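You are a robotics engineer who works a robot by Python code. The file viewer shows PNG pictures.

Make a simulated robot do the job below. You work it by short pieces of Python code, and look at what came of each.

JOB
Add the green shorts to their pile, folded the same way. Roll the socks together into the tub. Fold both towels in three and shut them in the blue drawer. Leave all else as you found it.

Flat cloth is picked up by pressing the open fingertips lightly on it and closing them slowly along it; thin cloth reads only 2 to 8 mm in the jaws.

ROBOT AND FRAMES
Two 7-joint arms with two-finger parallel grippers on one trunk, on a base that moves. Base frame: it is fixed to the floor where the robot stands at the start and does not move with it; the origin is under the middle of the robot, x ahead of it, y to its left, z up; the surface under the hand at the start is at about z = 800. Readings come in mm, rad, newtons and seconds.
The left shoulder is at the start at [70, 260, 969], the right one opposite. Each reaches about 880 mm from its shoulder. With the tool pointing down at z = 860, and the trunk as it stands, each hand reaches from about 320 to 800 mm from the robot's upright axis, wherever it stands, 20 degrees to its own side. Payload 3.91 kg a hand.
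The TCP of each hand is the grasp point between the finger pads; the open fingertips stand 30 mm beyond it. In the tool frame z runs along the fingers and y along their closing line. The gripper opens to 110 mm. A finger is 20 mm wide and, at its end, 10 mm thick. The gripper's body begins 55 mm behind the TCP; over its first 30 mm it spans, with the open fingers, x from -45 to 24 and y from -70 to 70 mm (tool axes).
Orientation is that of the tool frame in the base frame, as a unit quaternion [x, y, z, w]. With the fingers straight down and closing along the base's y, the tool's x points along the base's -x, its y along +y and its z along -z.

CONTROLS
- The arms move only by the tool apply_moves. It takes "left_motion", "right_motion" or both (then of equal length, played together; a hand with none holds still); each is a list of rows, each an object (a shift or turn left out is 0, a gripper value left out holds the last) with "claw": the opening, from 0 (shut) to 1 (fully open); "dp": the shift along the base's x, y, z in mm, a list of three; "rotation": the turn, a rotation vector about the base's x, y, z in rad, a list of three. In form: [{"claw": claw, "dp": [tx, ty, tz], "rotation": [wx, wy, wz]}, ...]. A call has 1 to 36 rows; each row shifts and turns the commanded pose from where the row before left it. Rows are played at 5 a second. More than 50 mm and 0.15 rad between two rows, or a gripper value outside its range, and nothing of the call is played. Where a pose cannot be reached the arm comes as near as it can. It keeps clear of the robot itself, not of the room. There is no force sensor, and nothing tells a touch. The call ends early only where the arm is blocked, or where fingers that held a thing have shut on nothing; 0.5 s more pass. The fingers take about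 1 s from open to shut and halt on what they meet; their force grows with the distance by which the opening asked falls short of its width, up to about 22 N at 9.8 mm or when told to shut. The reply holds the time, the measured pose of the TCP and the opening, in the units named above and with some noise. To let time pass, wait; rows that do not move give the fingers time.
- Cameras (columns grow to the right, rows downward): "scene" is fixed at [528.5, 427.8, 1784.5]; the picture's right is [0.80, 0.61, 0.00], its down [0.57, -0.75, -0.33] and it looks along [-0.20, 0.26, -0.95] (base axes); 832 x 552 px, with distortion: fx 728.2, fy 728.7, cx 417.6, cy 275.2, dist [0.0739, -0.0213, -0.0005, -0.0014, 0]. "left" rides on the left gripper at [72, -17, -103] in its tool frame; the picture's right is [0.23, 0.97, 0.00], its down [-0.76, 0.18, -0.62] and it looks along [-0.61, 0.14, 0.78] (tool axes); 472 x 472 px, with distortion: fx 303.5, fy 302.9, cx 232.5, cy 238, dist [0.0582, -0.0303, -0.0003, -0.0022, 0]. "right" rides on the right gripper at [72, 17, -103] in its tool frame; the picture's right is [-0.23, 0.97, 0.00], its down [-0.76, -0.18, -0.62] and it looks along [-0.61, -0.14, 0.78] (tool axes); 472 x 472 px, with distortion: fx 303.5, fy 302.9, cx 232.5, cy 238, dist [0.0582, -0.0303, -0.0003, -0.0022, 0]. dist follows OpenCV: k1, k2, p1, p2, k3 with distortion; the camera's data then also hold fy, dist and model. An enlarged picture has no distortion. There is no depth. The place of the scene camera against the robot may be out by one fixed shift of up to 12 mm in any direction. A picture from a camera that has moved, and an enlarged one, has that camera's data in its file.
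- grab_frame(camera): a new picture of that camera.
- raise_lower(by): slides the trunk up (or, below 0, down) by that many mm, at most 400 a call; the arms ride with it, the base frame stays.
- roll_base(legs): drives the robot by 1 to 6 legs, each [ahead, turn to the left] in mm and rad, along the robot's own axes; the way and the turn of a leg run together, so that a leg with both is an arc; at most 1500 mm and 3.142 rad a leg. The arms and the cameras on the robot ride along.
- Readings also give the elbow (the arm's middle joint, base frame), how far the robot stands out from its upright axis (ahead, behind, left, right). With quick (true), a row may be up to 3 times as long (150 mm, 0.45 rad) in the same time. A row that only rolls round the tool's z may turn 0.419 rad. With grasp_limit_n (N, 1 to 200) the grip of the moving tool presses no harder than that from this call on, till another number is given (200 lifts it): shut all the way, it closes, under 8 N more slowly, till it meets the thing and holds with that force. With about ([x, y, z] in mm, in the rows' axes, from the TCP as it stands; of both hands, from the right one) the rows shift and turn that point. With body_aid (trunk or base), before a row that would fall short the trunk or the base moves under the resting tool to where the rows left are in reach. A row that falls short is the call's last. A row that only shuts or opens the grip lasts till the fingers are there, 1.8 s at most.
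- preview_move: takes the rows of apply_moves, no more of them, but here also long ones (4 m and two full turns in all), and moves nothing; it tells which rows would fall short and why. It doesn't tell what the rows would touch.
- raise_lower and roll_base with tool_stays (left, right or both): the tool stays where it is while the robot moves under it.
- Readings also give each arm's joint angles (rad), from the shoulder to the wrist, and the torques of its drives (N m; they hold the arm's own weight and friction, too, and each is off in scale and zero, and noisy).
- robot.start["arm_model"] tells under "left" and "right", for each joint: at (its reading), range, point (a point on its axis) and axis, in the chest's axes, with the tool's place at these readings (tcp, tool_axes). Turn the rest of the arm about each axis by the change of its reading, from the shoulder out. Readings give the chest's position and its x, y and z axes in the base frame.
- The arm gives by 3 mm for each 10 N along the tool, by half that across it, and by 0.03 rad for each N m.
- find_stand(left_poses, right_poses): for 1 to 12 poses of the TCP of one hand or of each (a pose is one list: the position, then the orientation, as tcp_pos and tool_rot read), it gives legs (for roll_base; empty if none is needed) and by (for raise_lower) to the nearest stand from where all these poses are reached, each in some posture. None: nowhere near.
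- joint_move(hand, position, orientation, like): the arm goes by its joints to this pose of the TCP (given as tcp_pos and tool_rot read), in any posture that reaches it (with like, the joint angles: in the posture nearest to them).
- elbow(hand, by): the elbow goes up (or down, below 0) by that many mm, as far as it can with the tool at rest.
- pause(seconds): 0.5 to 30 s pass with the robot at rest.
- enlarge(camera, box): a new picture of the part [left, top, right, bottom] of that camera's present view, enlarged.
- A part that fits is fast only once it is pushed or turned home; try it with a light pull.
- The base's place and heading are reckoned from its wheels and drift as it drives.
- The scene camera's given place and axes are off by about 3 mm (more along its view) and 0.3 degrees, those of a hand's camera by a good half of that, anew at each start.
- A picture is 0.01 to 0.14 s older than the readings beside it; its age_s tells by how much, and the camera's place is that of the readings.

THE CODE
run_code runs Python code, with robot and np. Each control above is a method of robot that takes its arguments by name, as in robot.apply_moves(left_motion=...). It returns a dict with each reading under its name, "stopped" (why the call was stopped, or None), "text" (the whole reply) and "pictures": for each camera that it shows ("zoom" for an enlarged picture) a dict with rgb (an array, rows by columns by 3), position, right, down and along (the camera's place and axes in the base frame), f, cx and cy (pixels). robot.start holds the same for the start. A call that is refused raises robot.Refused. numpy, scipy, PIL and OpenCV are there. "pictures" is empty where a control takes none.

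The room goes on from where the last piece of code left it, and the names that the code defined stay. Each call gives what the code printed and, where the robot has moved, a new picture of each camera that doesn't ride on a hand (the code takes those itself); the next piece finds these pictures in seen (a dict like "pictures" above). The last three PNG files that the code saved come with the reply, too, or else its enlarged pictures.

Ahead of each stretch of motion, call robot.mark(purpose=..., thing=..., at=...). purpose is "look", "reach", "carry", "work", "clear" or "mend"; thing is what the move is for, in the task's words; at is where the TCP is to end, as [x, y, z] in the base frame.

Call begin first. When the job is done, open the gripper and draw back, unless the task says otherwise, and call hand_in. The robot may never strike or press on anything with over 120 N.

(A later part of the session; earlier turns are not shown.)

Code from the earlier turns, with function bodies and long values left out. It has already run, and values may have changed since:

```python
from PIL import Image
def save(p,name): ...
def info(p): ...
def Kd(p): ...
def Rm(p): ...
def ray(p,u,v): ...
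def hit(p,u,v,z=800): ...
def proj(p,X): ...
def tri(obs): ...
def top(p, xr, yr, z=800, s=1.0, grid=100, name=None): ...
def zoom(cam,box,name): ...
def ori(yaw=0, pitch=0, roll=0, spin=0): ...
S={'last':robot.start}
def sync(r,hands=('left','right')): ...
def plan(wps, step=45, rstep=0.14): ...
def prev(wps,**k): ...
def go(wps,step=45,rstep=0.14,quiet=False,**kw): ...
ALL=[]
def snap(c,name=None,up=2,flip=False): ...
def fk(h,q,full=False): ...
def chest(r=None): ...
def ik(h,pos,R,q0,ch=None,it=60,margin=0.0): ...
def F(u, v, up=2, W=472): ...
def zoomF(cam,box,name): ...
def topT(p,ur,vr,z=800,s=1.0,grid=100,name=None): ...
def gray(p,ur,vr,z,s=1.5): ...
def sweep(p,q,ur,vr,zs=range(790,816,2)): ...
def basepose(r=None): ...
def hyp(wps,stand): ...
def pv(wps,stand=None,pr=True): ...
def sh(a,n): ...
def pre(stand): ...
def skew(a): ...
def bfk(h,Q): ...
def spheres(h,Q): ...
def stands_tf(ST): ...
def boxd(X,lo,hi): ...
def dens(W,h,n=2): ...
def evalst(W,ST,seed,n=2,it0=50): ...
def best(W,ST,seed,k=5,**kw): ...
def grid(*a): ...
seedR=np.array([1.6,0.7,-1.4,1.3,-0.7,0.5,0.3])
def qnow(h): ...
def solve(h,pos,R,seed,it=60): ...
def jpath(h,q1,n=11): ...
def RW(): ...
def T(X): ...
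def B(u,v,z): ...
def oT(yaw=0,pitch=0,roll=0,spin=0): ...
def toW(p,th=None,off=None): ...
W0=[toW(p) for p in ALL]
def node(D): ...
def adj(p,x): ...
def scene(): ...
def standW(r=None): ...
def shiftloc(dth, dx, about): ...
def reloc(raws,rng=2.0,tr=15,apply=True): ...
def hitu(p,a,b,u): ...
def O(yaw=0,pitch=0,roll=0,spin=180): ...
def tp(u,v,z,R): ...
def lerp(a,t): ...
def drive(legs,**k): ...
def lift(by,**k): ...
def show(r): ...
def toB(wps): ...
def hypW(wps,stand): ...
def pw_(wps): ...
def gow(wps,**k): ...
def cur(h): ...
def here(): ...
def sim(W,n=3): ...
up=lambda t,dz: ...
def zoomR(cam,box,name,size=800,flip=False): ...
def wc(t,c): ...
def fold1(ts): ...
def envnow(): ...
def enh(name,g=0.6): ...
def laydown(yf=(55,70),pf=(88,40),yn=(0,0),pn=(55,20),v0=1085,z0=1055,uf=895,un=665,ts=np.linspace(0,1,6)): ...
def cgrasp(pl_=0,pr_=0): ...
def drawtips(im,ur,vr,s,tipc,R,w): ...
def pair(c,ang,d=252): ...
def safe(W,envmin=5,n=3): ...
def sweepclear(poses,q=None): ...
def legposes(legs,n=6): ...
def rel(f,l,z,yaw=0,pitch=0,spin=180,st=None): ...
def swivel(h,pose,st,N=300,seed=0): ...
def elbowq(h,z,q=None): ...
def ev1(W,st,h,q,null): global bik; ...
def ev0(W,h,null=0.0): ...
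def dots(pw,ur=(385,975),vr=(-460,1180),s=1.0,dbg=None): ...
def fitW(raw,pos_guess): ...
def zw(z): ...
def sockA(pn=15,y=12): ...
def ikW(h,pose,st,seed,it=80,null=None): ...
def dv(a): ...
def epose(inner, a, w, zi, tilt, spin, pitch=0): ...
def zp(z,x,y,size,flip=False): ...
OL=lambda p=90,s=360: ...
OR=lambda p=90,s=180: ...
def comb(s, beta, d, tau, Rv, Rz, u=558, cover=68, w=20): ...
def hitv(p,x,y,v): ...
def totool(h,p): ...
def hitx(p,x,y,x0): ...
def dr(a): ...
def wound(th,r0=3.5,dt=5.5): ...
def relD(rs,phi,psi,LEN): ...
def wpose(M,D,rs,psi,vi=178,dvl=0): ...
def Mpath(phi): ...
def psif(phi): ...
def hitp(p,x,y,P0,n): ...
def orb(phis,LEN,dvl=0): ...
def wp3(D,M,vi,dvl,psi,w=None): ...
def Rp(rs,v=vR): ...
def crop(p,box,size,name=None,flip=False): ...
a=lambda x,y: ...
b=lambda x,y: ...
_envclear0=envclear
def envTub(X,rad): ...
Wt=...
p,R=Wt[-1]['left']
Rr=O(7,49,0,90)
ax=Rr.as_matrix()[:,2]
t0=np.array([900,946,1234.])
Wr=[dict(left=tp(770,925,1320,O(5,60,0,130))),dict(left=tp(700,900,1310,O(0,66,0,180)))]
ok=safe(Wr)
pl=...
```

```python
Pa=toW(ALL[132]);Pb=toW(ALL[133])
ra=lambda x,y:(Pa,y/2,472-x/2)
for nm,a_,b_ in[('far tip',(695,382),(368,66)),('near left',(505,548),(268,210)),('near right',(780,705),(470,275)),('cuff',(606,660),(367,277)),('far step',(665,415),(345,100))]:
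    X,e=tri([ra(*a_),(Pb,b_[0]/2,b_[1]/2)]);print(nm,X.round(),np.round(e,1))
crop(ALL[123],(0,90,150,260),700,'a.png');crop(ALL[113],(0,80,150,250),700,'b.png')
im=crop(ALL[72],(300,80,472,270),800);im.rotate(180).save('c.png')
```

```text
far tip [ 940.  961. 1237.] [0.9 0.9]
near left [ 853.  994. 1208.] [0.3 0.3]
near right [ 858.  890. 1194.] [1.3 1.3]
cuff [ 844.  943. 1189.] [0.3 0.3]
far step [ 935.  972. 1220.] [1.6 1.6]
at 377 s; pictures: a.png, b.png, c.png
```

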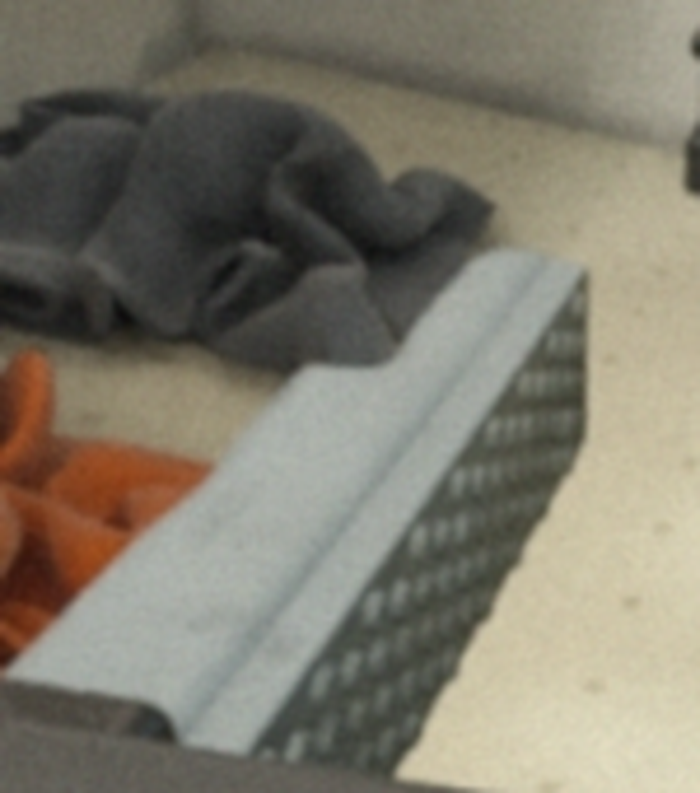

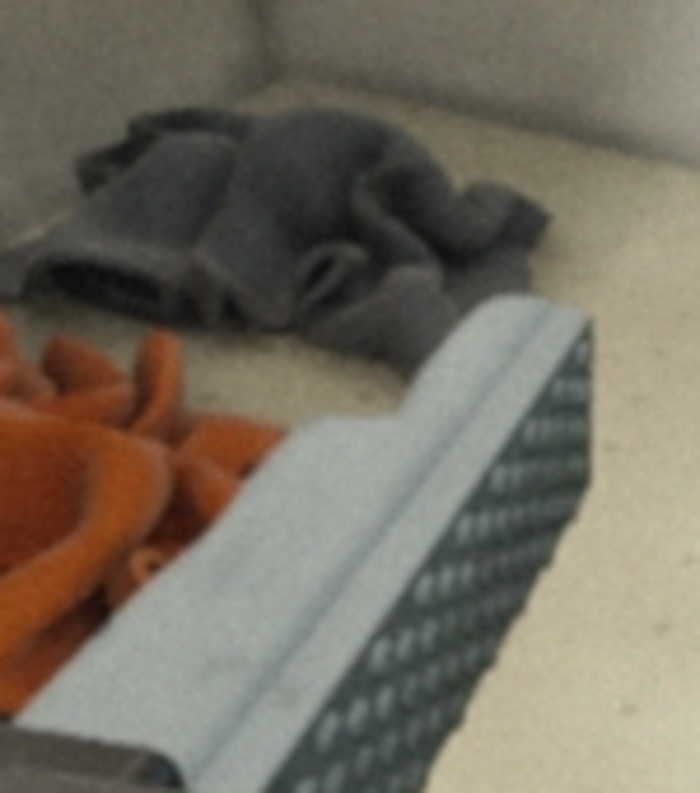

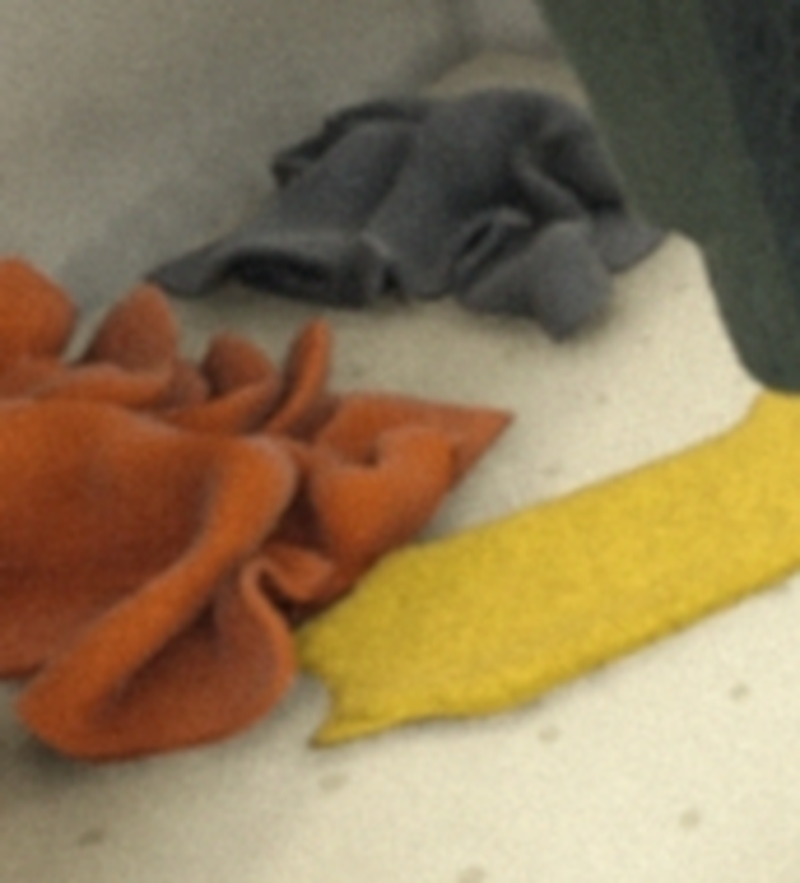

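```python
for yaw,pit in[(-25,50),(-20,45),(-30,55)]:
    Wb=[dict(right=tp(650,-20,900,O(yaw,pit,0,180))),dict(right=tp(812,-135,803,O(yaw,pit,0,180)))]
    ST=grid([123],[506],[-45,-35,-25,-15],[1000,1050,1100]);res=evalst(Wb,ST,dict(right=seedR))
    print(yaw,pit,[(int(s[2]),int(s[3]),int(res['right']['err'][i]),float(res['right']['Q'][-1,i,3].round(2)),int(res['right']['env'][i]),int(res['right']['tr'][i])) for i,s in enumerate(ST)])
```

```text
-25 50 [(-45, 1000, 118, 0.38, 62, 47), (-45, 1050, 92, 0.38, 65, 48), (-45, 1100, 103, 0.38, 70, 48), (-35, 1000, 58, 0.05, 51, 57), (-35, 1050, 37, 0.05, 57, 55), (-35, 1100, 48, 0.03, 61, 53), (-25, 1000, 0, 0.65, 47, 109), (-25, 1050, 0, 0.6, 47, 107), (-25, 1100, 0, 0.48, 47, 101), (-15, 1000, 0, 1.04, 47, 150), (-15, 1050, 0, 1.02, 47, 150), (-15, 1100, 0, 0.95, 47, 148)]
-20 45 [(-45, 1000, 119, 0.11, 60, 43), (-45, 1050, 114, 0.12, 61, 43), (-45, 1100, 126, 0.07, 78, 39), (-35, 1000, 48, 0.03, 57, 59), (-35, 1050, 59, 0.03, 62, 58), (-35, 1100, 72, 0.03, 64, 56), (-25, 1000, 0, 0.39, 55, 97), (-25, 1050, 0, 0.31, 55, 93), (-25, 1100, 0, 0.19, 55, 86), (-15, 1000, 0, 0.92, 55, 147), (-15, 1050, 0, 0.9, 55, 147), (-15, 1100, 0, 0.84, 55, 145)]
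-30 55 [(-45, 1000, 128, 0.48, 31, 49), (-45, 1050, 80, 0.46, 42, 52), (-45, 1100, 91, 0.42, 64, 52), (-35, 1000, 18, 0.15, 45, 57), (-35, 1050, 23, 0.11, 45, 55), (-35, 1100, 34, 0.08, 48, 53), (-25, 1000, 0, 0.79, 40, 113), (-25, 1050, 0, 0.74, 40, 111), (-25, 1100, 0, 0.63, 40, 106), (-15, 1000, 0, 1.13, 40, 151), (-15, 1050, 0, 1.09, 40, 151), (-15, 1100, 0, 1.02, 40, 148)]
at 377 s; pictures: none, as the robot has not moved
```

```python
for yaw,pit in[(-25,45),(-10,40),(-40,40),(0,35)]:
    Wb=[dict(right=tp(650,-20,900,O(yaw,pit,0,180))),dict(right=tp(812,-135,803,O(yaw,pit,0,180)))]
    ST=grid([123],[506],[0,13.8],[1000,1050,1100]);res=evalst(Wb,ST,dict(right=seedR))
    print(yaw,pit,[(int(s[2]),int(s[3]),int(res['right']['err'][i]),float(res['right']['Q'][-1,i,3].round(2)),float(res['right']['mar'][i].round(2)),int(res['right']['env'][i])) for i,s in enumerate(ST)])
Wt=[dict(left=tp(600,850,1260,O(0,45,0,180)),right=tp(600,400,1090,O(20,20,0,0))),dict(left=tp(530,760,1160,O(0,15,0,180)),right=tp(620,170,1130,O(-30,22,0,0))+(.55,))]
r_=sim(Wt);pw_(Wt)
```

```text
-25 45 [(0, 1000, 0, 1.29, 0.08, 55), (0, 1050, 0, 1.28, 0.14, 55), (0, 1100, 0, 1.24, 0.23, 55), (13, 1000, 119, 1.46, 0.0, 55), (13, 1050, 185, 1.45, 0.0, 36), (13, 1100, 0, 1.42, 0.21, 55)]
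-10 40 [(0, 1000, 0, 1.14, 0.12, 62), (0, 1050, 0, 1.13, 0.21, 62), (0, 1100, 0, 1.09, 0.34, 62), (13, 1000, 98, 1.29, 0.0, 62), (13, 1050, 0, 1.29, 0.32, 62), (13, 1100, 0, 1.28, 0.32, 62)]
-40 40 [(0, 1000, 0, 1.16, 0.05, 60), (0, 1050, 0, 1.15, 0.07, 59), (0, 1100, 0, 1.12, 0.11, 58), (13, 1000, 161, 1.36, 0.0, 58), (13, 1050, 174, 1.36, 0.0, 43), (13, 1100, 53, 1.34, 0.0, 57)]
0 35 [(0, 1000, 0, 0.93, 0.13, 68), (0, 1050, 0, 0.93, 0.21, 68), (0, 1100, 0, 0.89, 0.33, 68), (13, 1000, 102, 1.1, 0.0, 68), (13, 1050, 89, 1.13, 0.0, 66), (13, 1100, 0, 1.09, 0.42, 68)]
arms [328.0, 357.0, 360.0]
left err [0.0, 0.0, 0.0] env [23.0, 120.0, 131.0] min [23.] q end [ 2.41  0.43 -1.97  2.21 -1.08  0.34 -0.03]
right err [0.0, 62.0, 159.0] env [44.0, 88.0, 36.0] min [36.] q end [ 2.68  1.27 -2.22  2.17 -1.47  0.16  3.  ]
None right hand would fall short: row 1, 2 (row 1: joint 7 at its end (1 is at the shoulder); short by 47.0 mm and 0.297 rad; another posture of the arm reaches the last pose; with body_aid the robot looks for a place from which the rows are in reach)
at 377 s; pictures: scene
```

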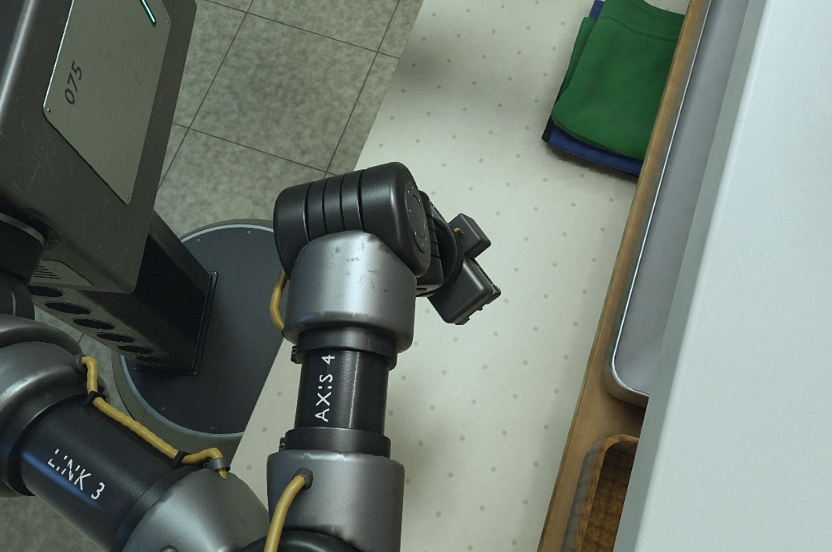

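```python
Wt=[dict(left=tp(600,850,1260,O(0,45,0,180)),right=tp(600,380,1070,O(25,28,0,70))),dict(left=tp(540,770,1150,O(0,20,0,180)),right=tp(620,170,1075,O(0,42,0,140))),dict(right=tp(660,20,1075,O(-10,58,0,180))+(.4,))]
r_=sim(Wt);t=pw_(Wt);q={h:r_[h]['Q'][-1,0] for h in('left','right')};u,v,h,cz=here()
sweepclear([[u,v,h,cz-d] for d in(0,50,100,150)],q)
if 'every' in t and min(r_['left']['env'],r_['right']['env'])>15:
    robot.mark(purpose='reach',thing='orange towel',at=B(770,-40,825).tolist())
    gow(Wt);envnow()
    if S['ok']: lift(-150);pr=snap('right','a.png')
```

```text
arms [328.0, 360.0, 360.0, 360.0]
left err [0.0, 0.0, 0.0, 0.0] env [23.0, 120.0, 135.0, 135.0] min [23.] q end [ 2.4   0.45 -2.    2.26 -1.06  0.2  -0.02]
right err [0.0, 24.0, 59.0, 0.0] env [44.0, 80.0, 81.0, 81.0] min [44.] q end [ 1.37  1.95 -1.49  2.39 -0.63 -0.72 -1.04]
None right hand would fall short: row 1, 2, 3 (row 1: joint 3, 4 at its end (1 is at the shoulder); short by 29.0 mm and 0.192 rad; another posture of the arm reaches the last pose; with body_aid the robot looks for a place from which the rows are in reach)
sweep {'left': [135.0, 135.0, 135.0, 135.0], 'right': [81.0, 113.0, 117.0, 135.0]}
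at 377 s; pictures: scene
```

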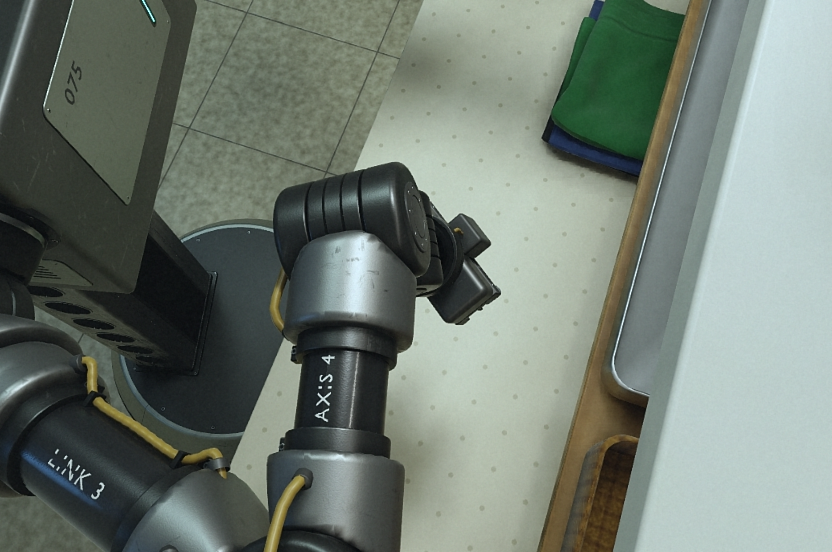

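```python
Wt=[dict(left=tp(600,850,1260,O(0,45,0,180)),right=tp(620,380,1020,O(25,12,0,70))),dict(left=tp(540,770,1150,O(0,20,0,180)),right=tp(650,150,1020,O(5,22,0,145))),dict(right=tp(690,0,1050,O(-5,57,0,180))+(.4,))]
r_=sim(Wt);t=pw_(Wt);q={h:r_[h]['Q'][-1,0] for h in('left','right')};u,v,h,cz=here();ev0(Wt,'right')
sweepclear([[u,v,h,cz-d] for d in(0,50,100,150)],q)
if 'every' in t and min(r_['left']['env'],r_['right']['env'])>15:
    robot.mark(purpose='reach',thing='orange towel',at=B(770,-40,825).tolist())
    gow(Wt);envnow()
    if S['ok']: lift(-150);pr=snap('right','a.png')
```

```text
arms [328.0, 360.0, 360.0, 360.0]
left err [0.0, 0.0, 0.0, 0.0] env [23.0, 120.0, 135.0, 135.0] min [23.] q end [ 2.4   0.45 -2.    2.26 -1.06  0.2  -0.02]
right err [0.0, 0.0, 0.0, 0.0] env [44.0, 49.0, 38.0, 76.0] min [38.] q end [ 2.06  1.98 -1.96  2.21 -0.78 -0.57 -1.32]
None every row is in reach
  null 0.0 err 0.0 env [44.0, 48.0, 51.0, 49.0, 52.0, 52.0, 38.0, 51.0, 66.0, 76.0] [ 2.03  1.98 -1.95  2.21 -0.76 -0.57 -1.31]
sweep {'left': [135.0, 135.0, 135.0, 135.0], 'right': [76.0, 81.0, 95.0, 125.0]}
t 382.1 stopped: None chest z 1249.9
  left tip [ 538.6  770.8 1151.1] z [ 0.35  0.01 -0.94] y [ 0.   -1.   -0.01] w 55.6 elb [ 351.  987. 1471.] q [ 2.28  0.5  -1.81  2.26 -1.24  0.19 -0.02]
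  right tip [6.9040e+02 6.0000e-01 1.0504e+03] z [ 0.83 -0.08 -0.54] y [-0.09 -1.   -0.  ] w 43.7 elb [ 244.  -99. 1152.] q [ 2.26  2.02 -2.05  2.22 -0.91 -0.59 -1.31]
{'left': [517.0, 483.0, 427.0, 371.0, 299.0, 299.0, 274.0, 244.0, 204.0, 194.0, 191.0, 192.0, 136.0, 178.0, 174.0], 'right': [392.0, 416.0, 419.0, 421.0, 407.0, 358.0, 284.0, 213.0, 161.0, 120.0, 99.0, 92.0, 81.0, 76.0, 79.0]}
t 384.5 stopped: None chest z 1099.5
  left tip [ 538.8  770.9 1002.3] z [ 0.35  0.01 -0.94] y [ 0.01 -1.   -0.  ] w 55.6 elb [ 349.  985. 1324.] q [ 2.29  0.49 -1.82  2.26 -1.23  0.2  -0.03]
  right tip [6.904e+02 4.000e-01 9.014e+02] z [ 0.84 -0.08 -0.54] y [-0.09 -1.   -0.  ] w 43.7 elb [ 244.  -99. 1004.] q [ 2.24  2.01 -2.04  2.22 -0.91 -0.59 -1.3 ]
pic 134 right [ 576.  178. 1034.]
at 385 s; pictures: scene, a.png
```

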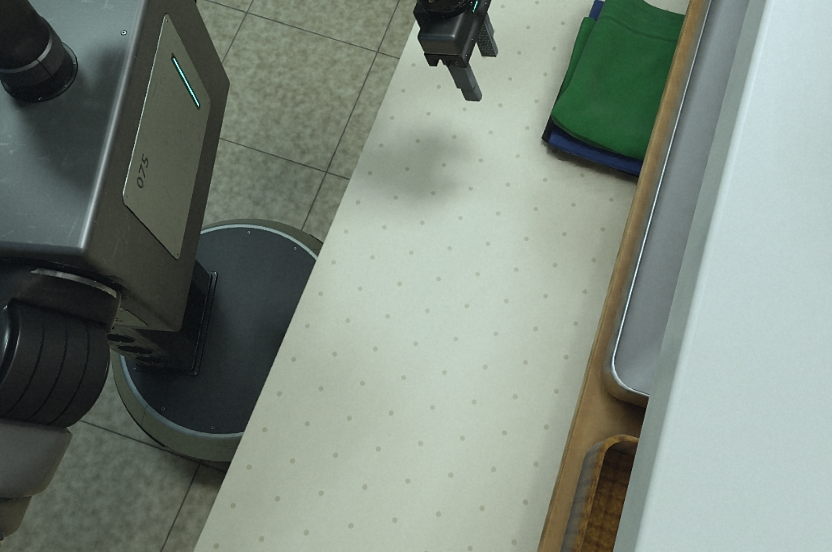

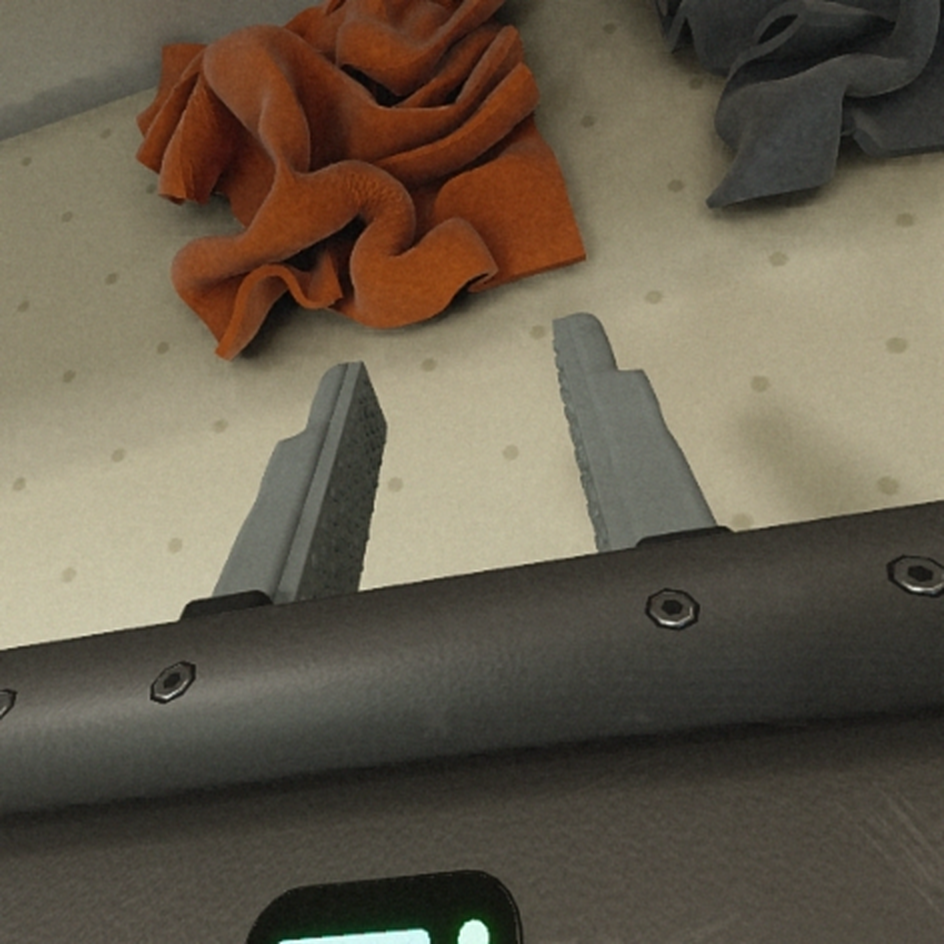

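```python
reloc([pr],rng=1.5,tr=9)
z=toW(zoomR('right',[60,0,310,200],'a.png',1100));PR=toW(pr)
top(z,(740,1000),(-110,180),804,3.4,grid=20,name='b.png')
print('left corner',tri([(PR,226/2,358/2),(W0[7],779/2,210/2)]),'right corner',tri([(PR,585/2,258/2),(W0[7],580/2,275/2)]))
```

```text
reloc dots 18 / 18 dth 0.15 shift [-1.3 -7.6] rms 1.17
  stand [122. 498.] 14.1
left corner (array([780.58021649, 103.74483097, 814.84178328]), [0.8412718699736311, 0.8412718699735128]) right corner (array([783.39291851, -60.36743347, 802.32179529]), [1.157768252240242, 1.1577682522402657])
at 385 s; pictures: a.png, b.png
```

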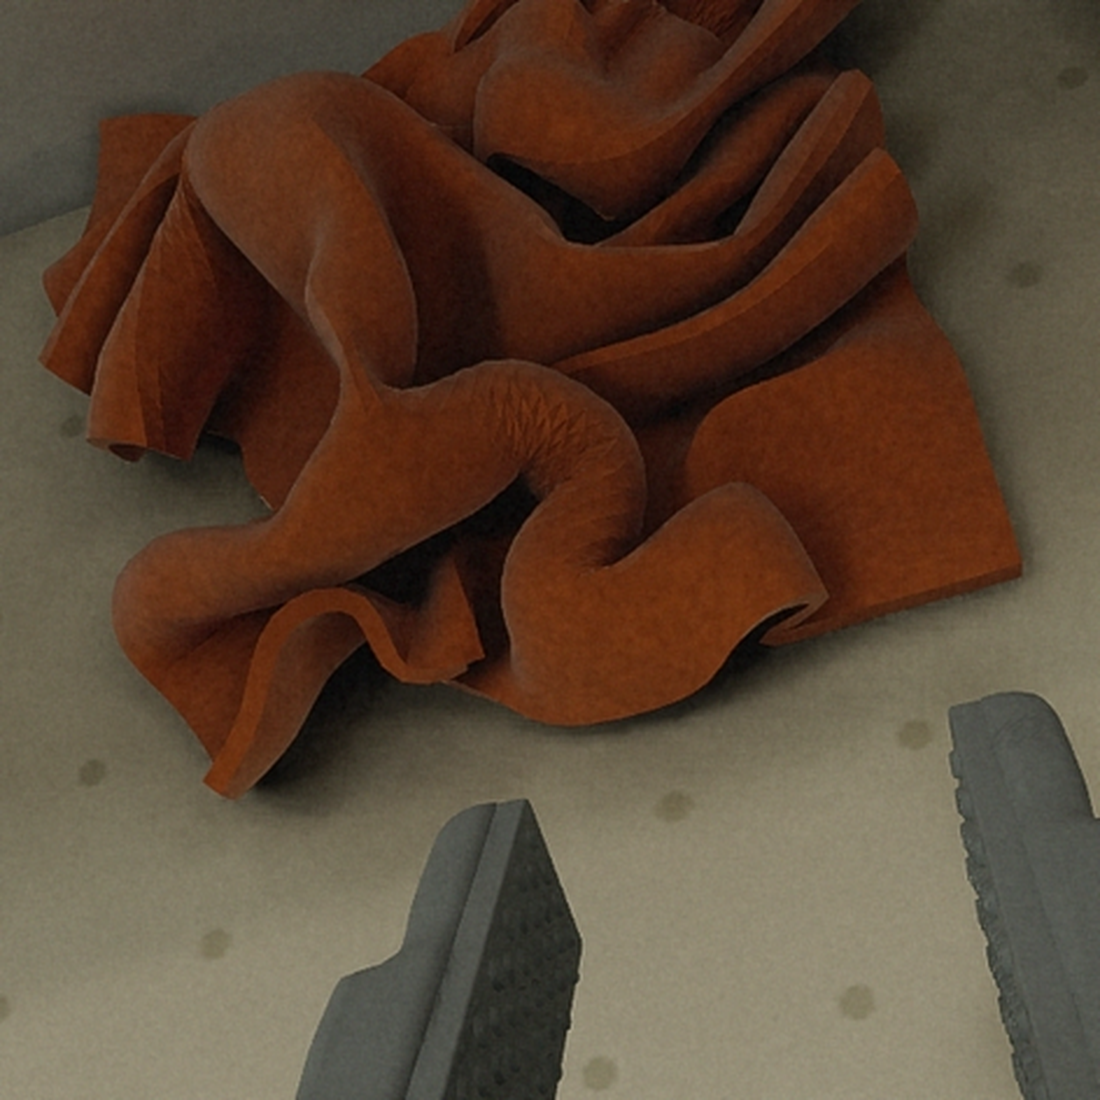

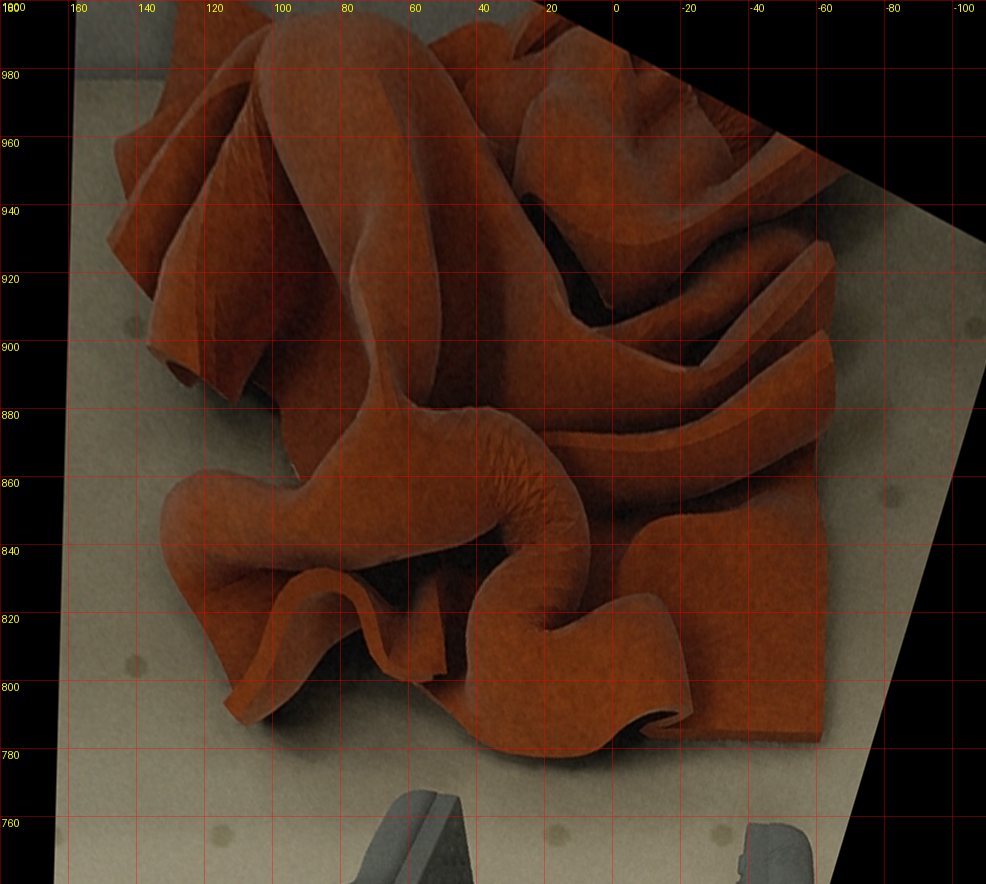

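```python
Rg=O(-8,45,0,180)
Wt=[dict(right=tp(745,95,850,O(-8,48,0,180))+(.36,)),dict(right=tp(772,107,826,Rg),step=20)]
if safe(Wt+[dict(right=tp(800,103,811,Rg))]):
    gow(Wt);pr=snap('right','a.png')
    z=toW(zoomR('right',[130,40,330,240],'b.png',800))
    print(proj(z,np.array([[781,104,815.],[800,122,811],[800,84,811]]))*800/z['rgb'].shape[1])
```

```text
arms [360.0, 360.0, 360.0, 360.0]
right err [0.0, 0.0, 0.0, 0.0] env [123.0, 98.0, 78.0, 63.0] min [63.] q end [ 1.55  1.34 -1.8   1.94 -0.78 -0.71 -0.83]
None every row is in reach
t 386.2 stopped: None chest z 1100.5
  left tip [ 536.3  764.2 1001.5] z [ 0.35  0.01 -0.94] y [ 0.01 -1.   -0.01] w 55.6 elb [ 346.  978. 1324.] q [ 2.29  0.49 -1.82  2.27 -1.23  0.19 -0.02]
  right tip [771.  107.1 824.8] z [ 0.7  -0.09 -0.71] y [-0.14 -0.99 -0.  ] w 40.5 elb [ 445.  -66. 1114.] q [ 1.84  1.36 -2.11  2.06 -0.82 -0.73 -0.7 ]
pic 135 right [646. 319. 970.]
[[420.10979508 526.30410109]
 [262.08876228 454.05795074]
 [522.53253016 356.14717176]]
at 386 s; pictures: scene, a.png, b.png
```

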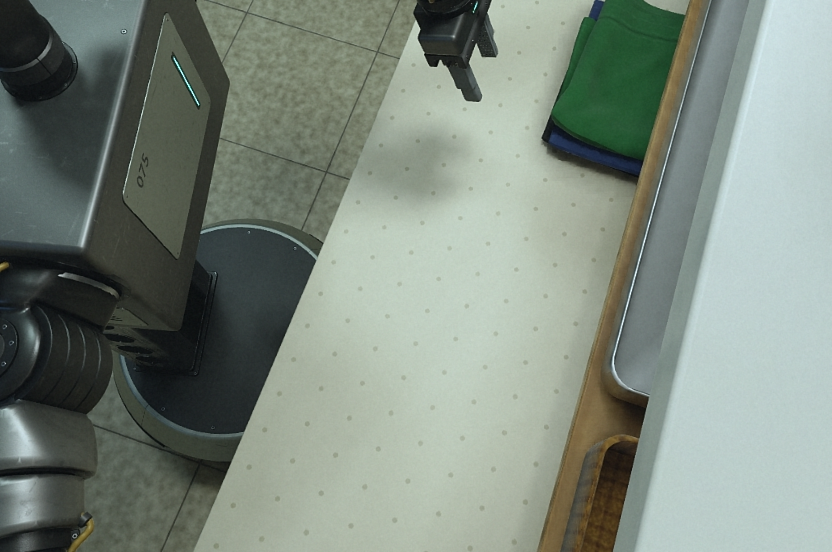

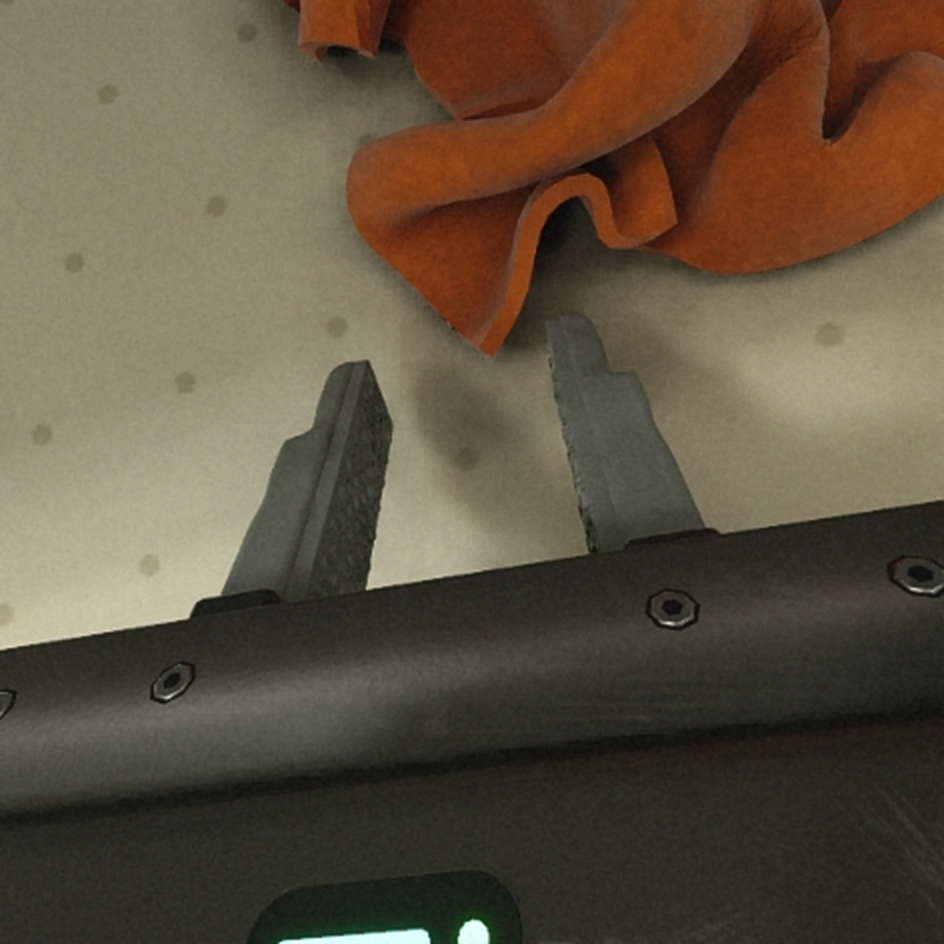

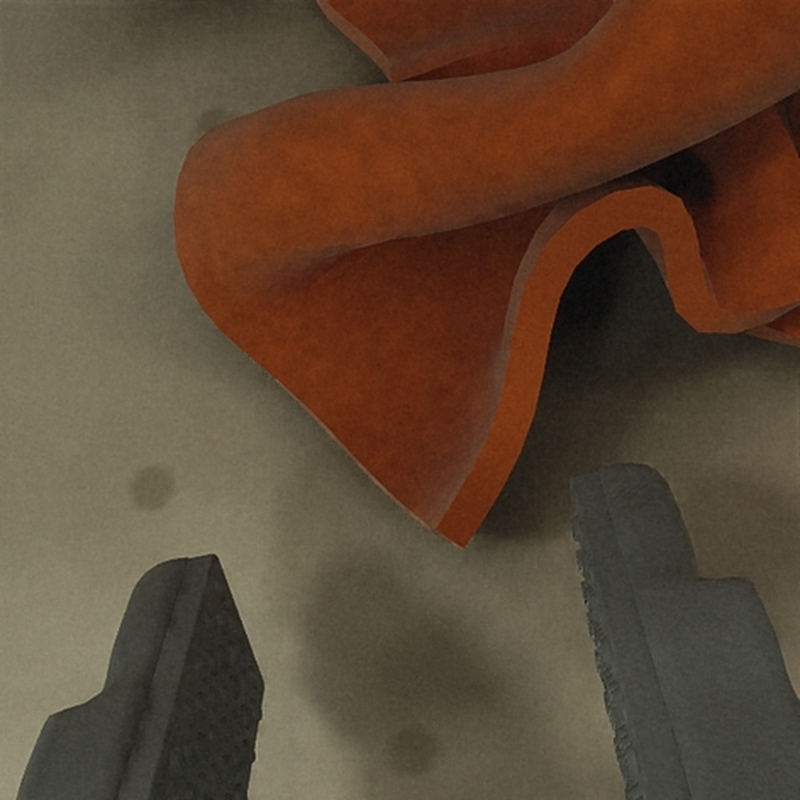

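```python
gow([dict(right=tp(790,105,813,Rg),n=2),dict(right=tp(804,102,811,Rg),n=2),dict(right=tp(804,100,812,Rg)+(0.,),n=5)],grasp_limit_n=200)
pr=snap('right','a.png')
Wt=[dict(right=tp(740,130,850,O(0,35,0,180))),dict(right=tp(650,250,850,O(15,15,0,180))),dict(right=tp(560,480,850,O(40,8,0,180)),left=tp(500,880,1000,O(0,15,0,180))),dict(right=tp(520,640,850,O(55,15,0,180)))]
safe(Wt)
```

```text
t 390.6 stopped: None chest z 1100.5
  left tip [ 536.7  764.4 1001.2] z [ 0.35  0.01 -0.94] y [ 0.01 -1.   -0.01] w 55.6 elb [ 347.  978. 1324.] q [ 2.29  0.49 -1.82  2.27 -1.23  0.19 -0.02]
  right tip [803.1  99.  810.7] z [ 0.7  -0.1  -0.71] y [-0.14 -0.99  0.  ] w 4.2 elb [ 461.  -58. 1111.] q [ 1.78  1.31 -2.11  1.93 -0.71 -0.68 -0.8 ]
pic 136 right [678. 322. 956.]
arms [360.0, 360.0, 360.0, 292.0, 143.0]
left err [0.0, 0.0, 0.0, 0.0, 0.0] env [138.0, 138.0, 138.0, 161.0, 161.0] min [138.] q end [ 2.46  0.77 -2.1   2.25 -1.17  0.31 -0.37]
right err [0.0, 0.0, 0.0, 0.0, 0.0] env [64.0, 76.0, 82.0, 49.0, 75.0] min [49.] q end [ 2.01 -0.06 -1.94  2.05 -0.98 -0.04 -0.19]
None every row is in reach
at 391 s; pictures: scene, a.png
```

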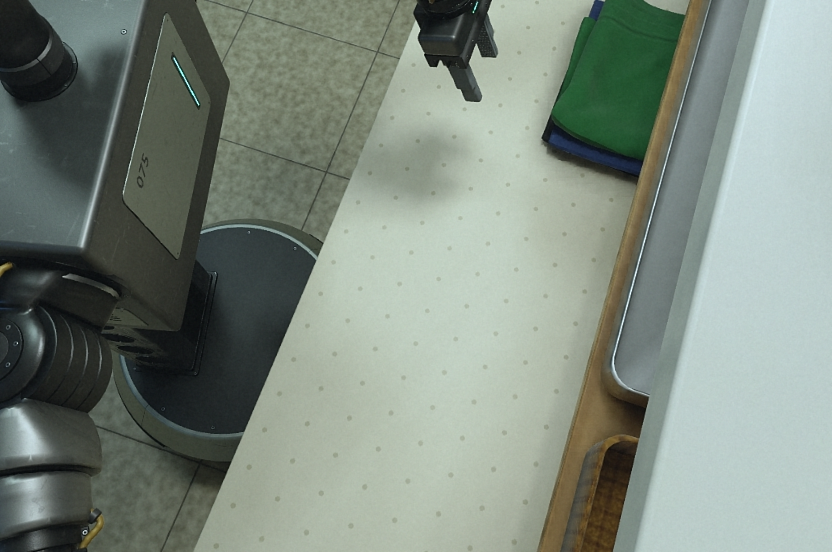

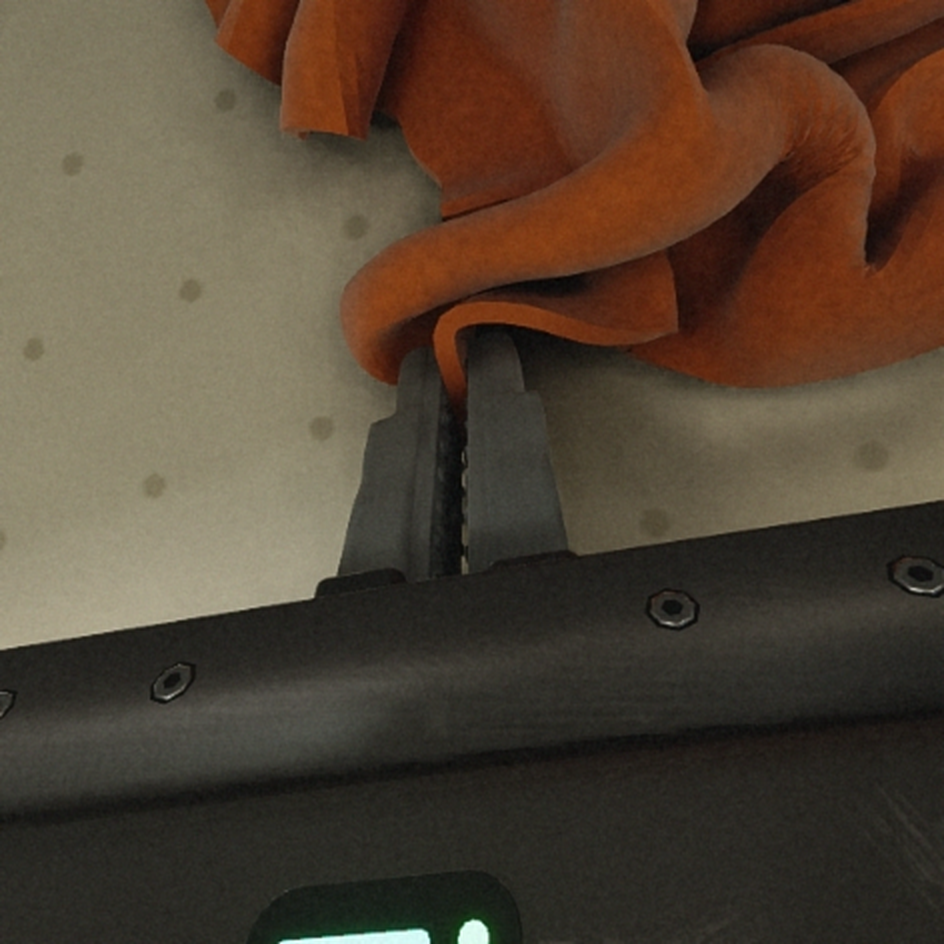

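```python
Wt=[dict(right=tp(740,130,855,O(0,35,0,180))),dict(right=tp(650,250,880,O(15,15,0,180))),dict(right=tp(560,480,880,O(40,8,0,180)),left=tp(500,880,1000,O(0,15,0,180))),dict(right=tp(510,680,860,O(55,15,0,180)))]
if safe(Wt):
    robot.mark(purpose='carry',thing='orange towel',at=B(*Wt[-1]['right'][0]).tolist())
    gow(Wt);pr=snap('right','a.png');pl=snap('left','b.png')
```

```text
arms [360.0, 360.0, 360.0, 291.0, 103.0]
left err [0.0, 0.0, 0.0, 0.0, 0.0] env [138.0, 138.0, 138.0, 161.0, 161.0] min [138.] q end [ 2.46  0.77 -2.1   2.25 -1.17  0.31 -0.37]
right err [0.0, 0.0, 0.0, 0.0, 0.0] env [64.0, 75.0, 81.0, 62.0, 93.0] min [62.] q end [ 2.03 -0.16 -1.92  1.94 -0.97  0.02 -0.18]
None every row is in reach
t 394.4 stopped: None chest z 1100.9
  left tip [499.1 880.7 998.6] z [ 0.26 -0.   -0.97] y [-0. -1.  0.] w 55.6 elb [ 263. 1058. 1299.] q [ 2.39  0.8  -1.99  2.25 -1.26  0.31 -0.38]
  right tip [508.7 680.3 859.4] z [ 0.15  0.21 -0.97] y [ 0.82 -0.57  0.  ] w 3.6 elb [ 570.  424. 1229.] q [ 1.95 -0.14 -1.82  1.92 -1.1  -0.01 -0.21]
pic 137 right [ 284.  833. 1006.]
pic 138 left [ 214. 1019. 1146.]
at 395 s; pictures: scene, a.png, b.png
```

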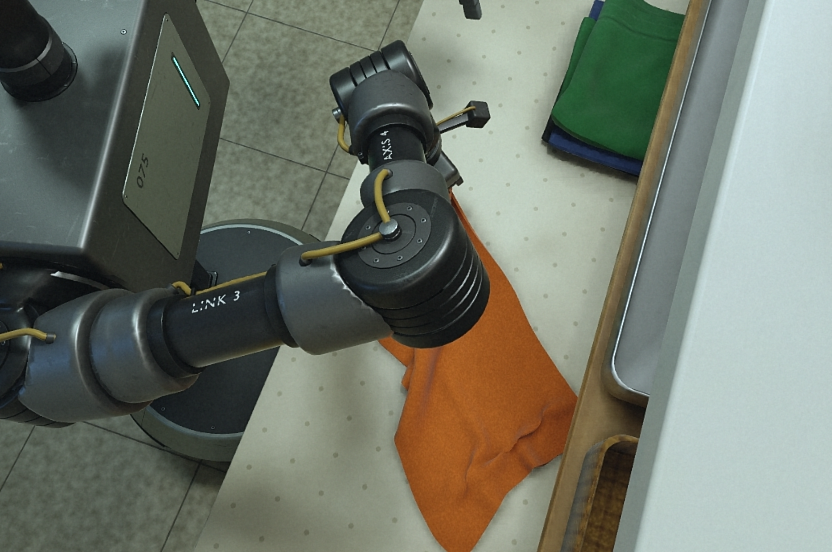

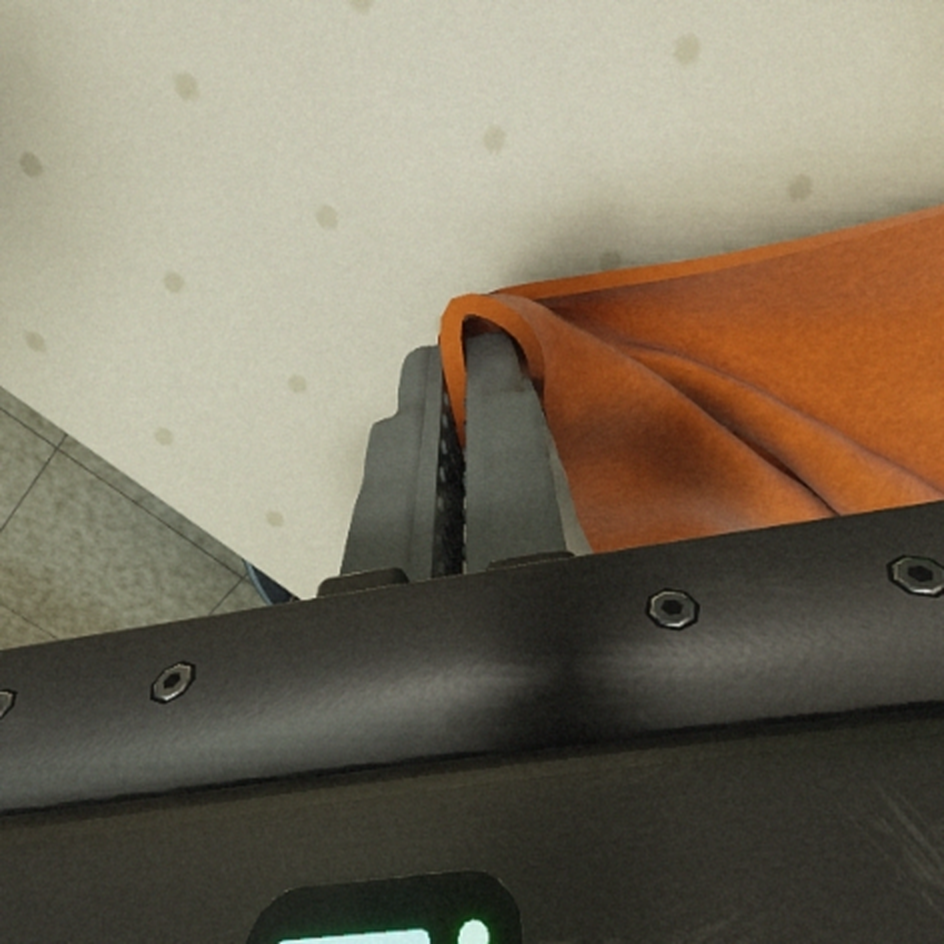

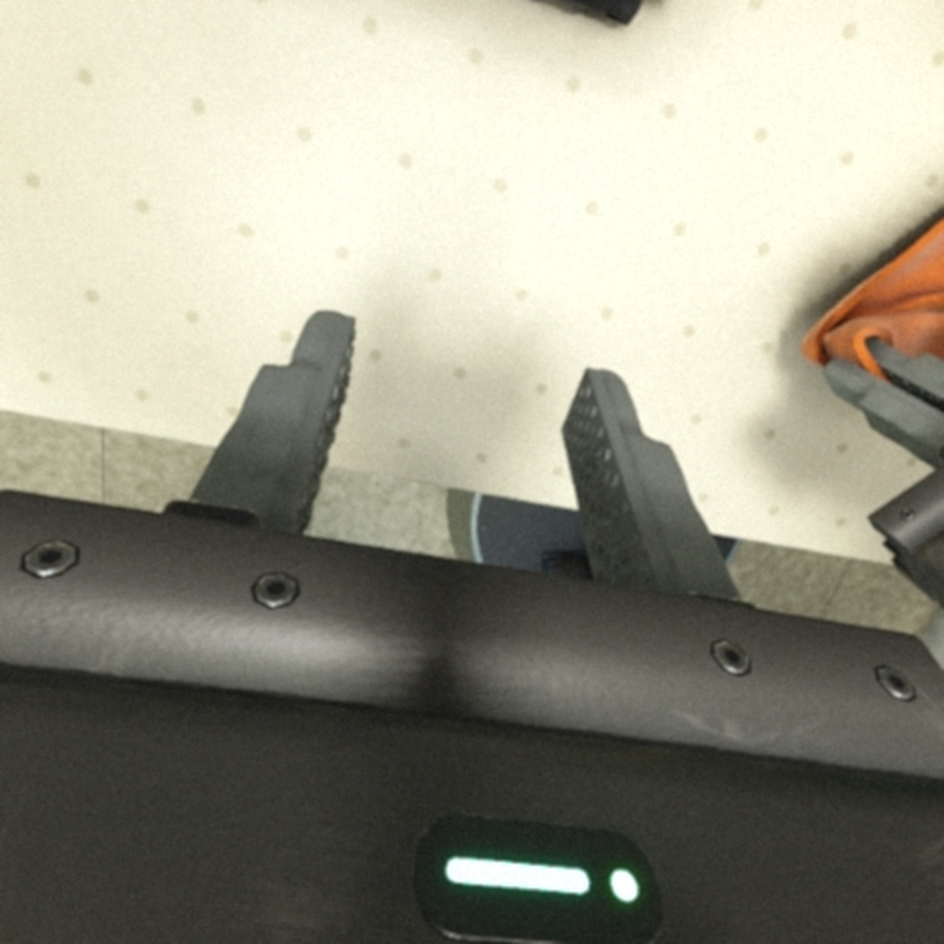

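```python
zs=zw(zoomR('scene',[330,170,630,552],'b.png',900));sc=scene()
top(sc,(380,860),(150,800),804,1.6,grid=50,name='a.png')
```

```text
at 395 s; pictures: b.png, a.png
```

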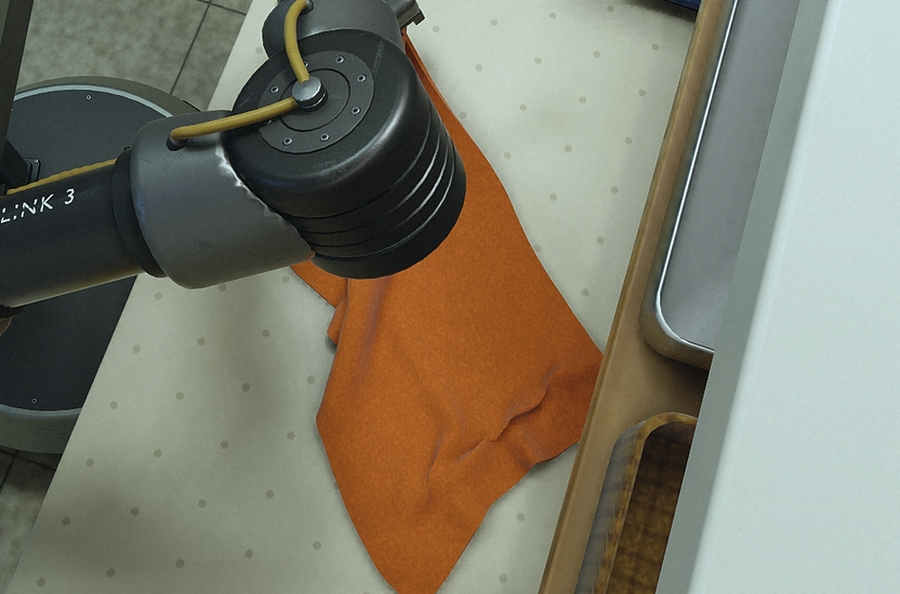

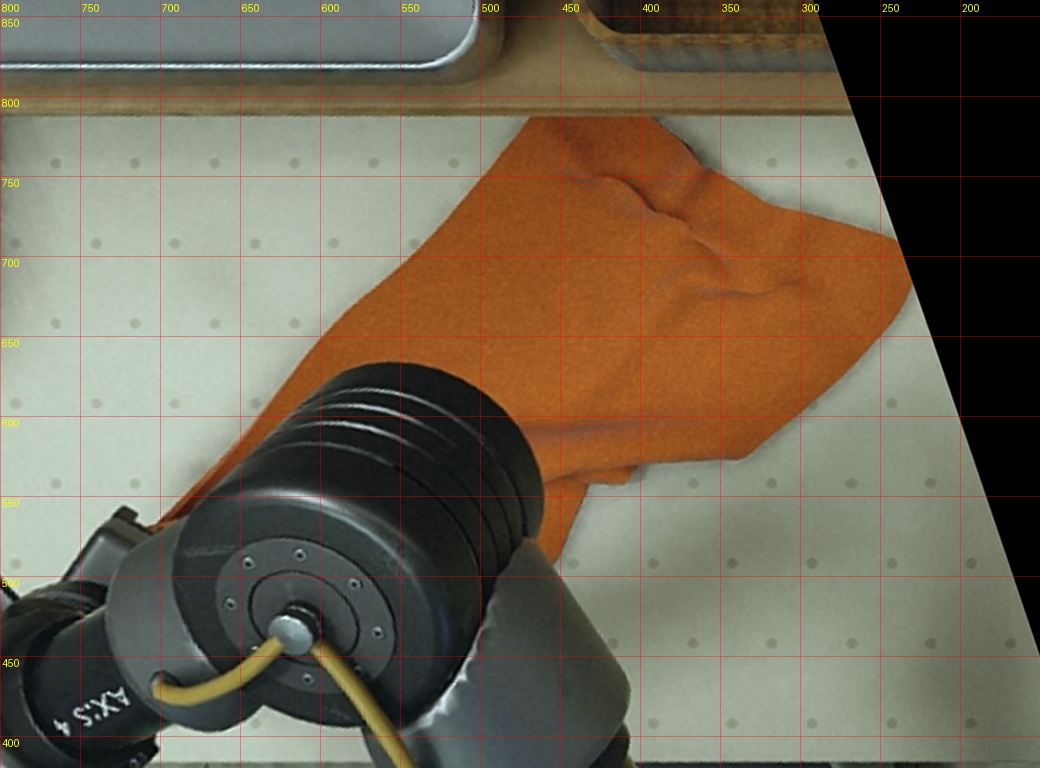

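```python
TR=lambda p=0,r=0:O(0,p,r,90)
TL=lambda p=0,r=0:O(0,p,r,270)
Wt=[dict(right=tp(505,700,850,O(0,5,10,160))),dict(right=tp(500,712,822,O(0,0,8,85)))]
W2=[dict(right=tp(497,716,826,O(0,0,8,85))+(.4,),n=3),dict(right=tp(495,705,885,TR(0,5))),dict(right=tp(490,440,900,TR(5,0))+(.45,),left=tp(500,790,900,TL(5,0))+(.45,))]
if safe(Wt+W2):
    gow(Wt,quiet=True);pr=snap('right','c.png')
    robot.mark(purpose='reach',thing='orange towel',at=B(495,470,833).tolist())
    gow(W2);pr=snap('right','a.png');pl=snap('left','b.png')
```

```text
arms [103.0, 87.0, 77.0, 71.0, 61.0, 234.0]
left err [0.0, 0.0, 0.0, 0.0, 0.0, 0.0] env [161.0, 161.0, 161.0, 161.0, 161.0, 186.0] min [161.] q end [ 2.19  0.48 -2.09  2.25 -1.06  0.21  1.46]
right err [0.0, 0.0, 0.0, 0.0, 0.0, 1.0] env [79.0, 87.0, 83.0, 90.0, 110.0, 145.0] min [79.] q end [ 2.46  0.13 -2.3   2.51 -0.64  0.11  2.37]
None every row is in reach
pic 139 right [242. 740. 944.]
t 404.1 stopped: None chest z 1099.9
  left tip [500.6 789.4 898.1] z [ 0.08 -0.   -1.  ] y [ 1.   -0.    0.08] w 49.6 elb [ 379.  994. 1266.] q [ 2.11  0.51 -1.97  2.24 -1.18  0.21  1.45]
  right tip [489.1 439.7 898. ] z [ 0.09  0.   -1.  ] y [-1.   -0.   -0.09] w 50.2 elb [ 448.  352. 1412.] q [ 2.62 -0.06 -2.56  2.51 -0.3   0.08  2.31]
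pic 140 right [ 308.  493. 1029.]
pic 141 left [ 165.  967. 1030.]
at 404 s; pictures: scene, c.png, a.png, b.png
```

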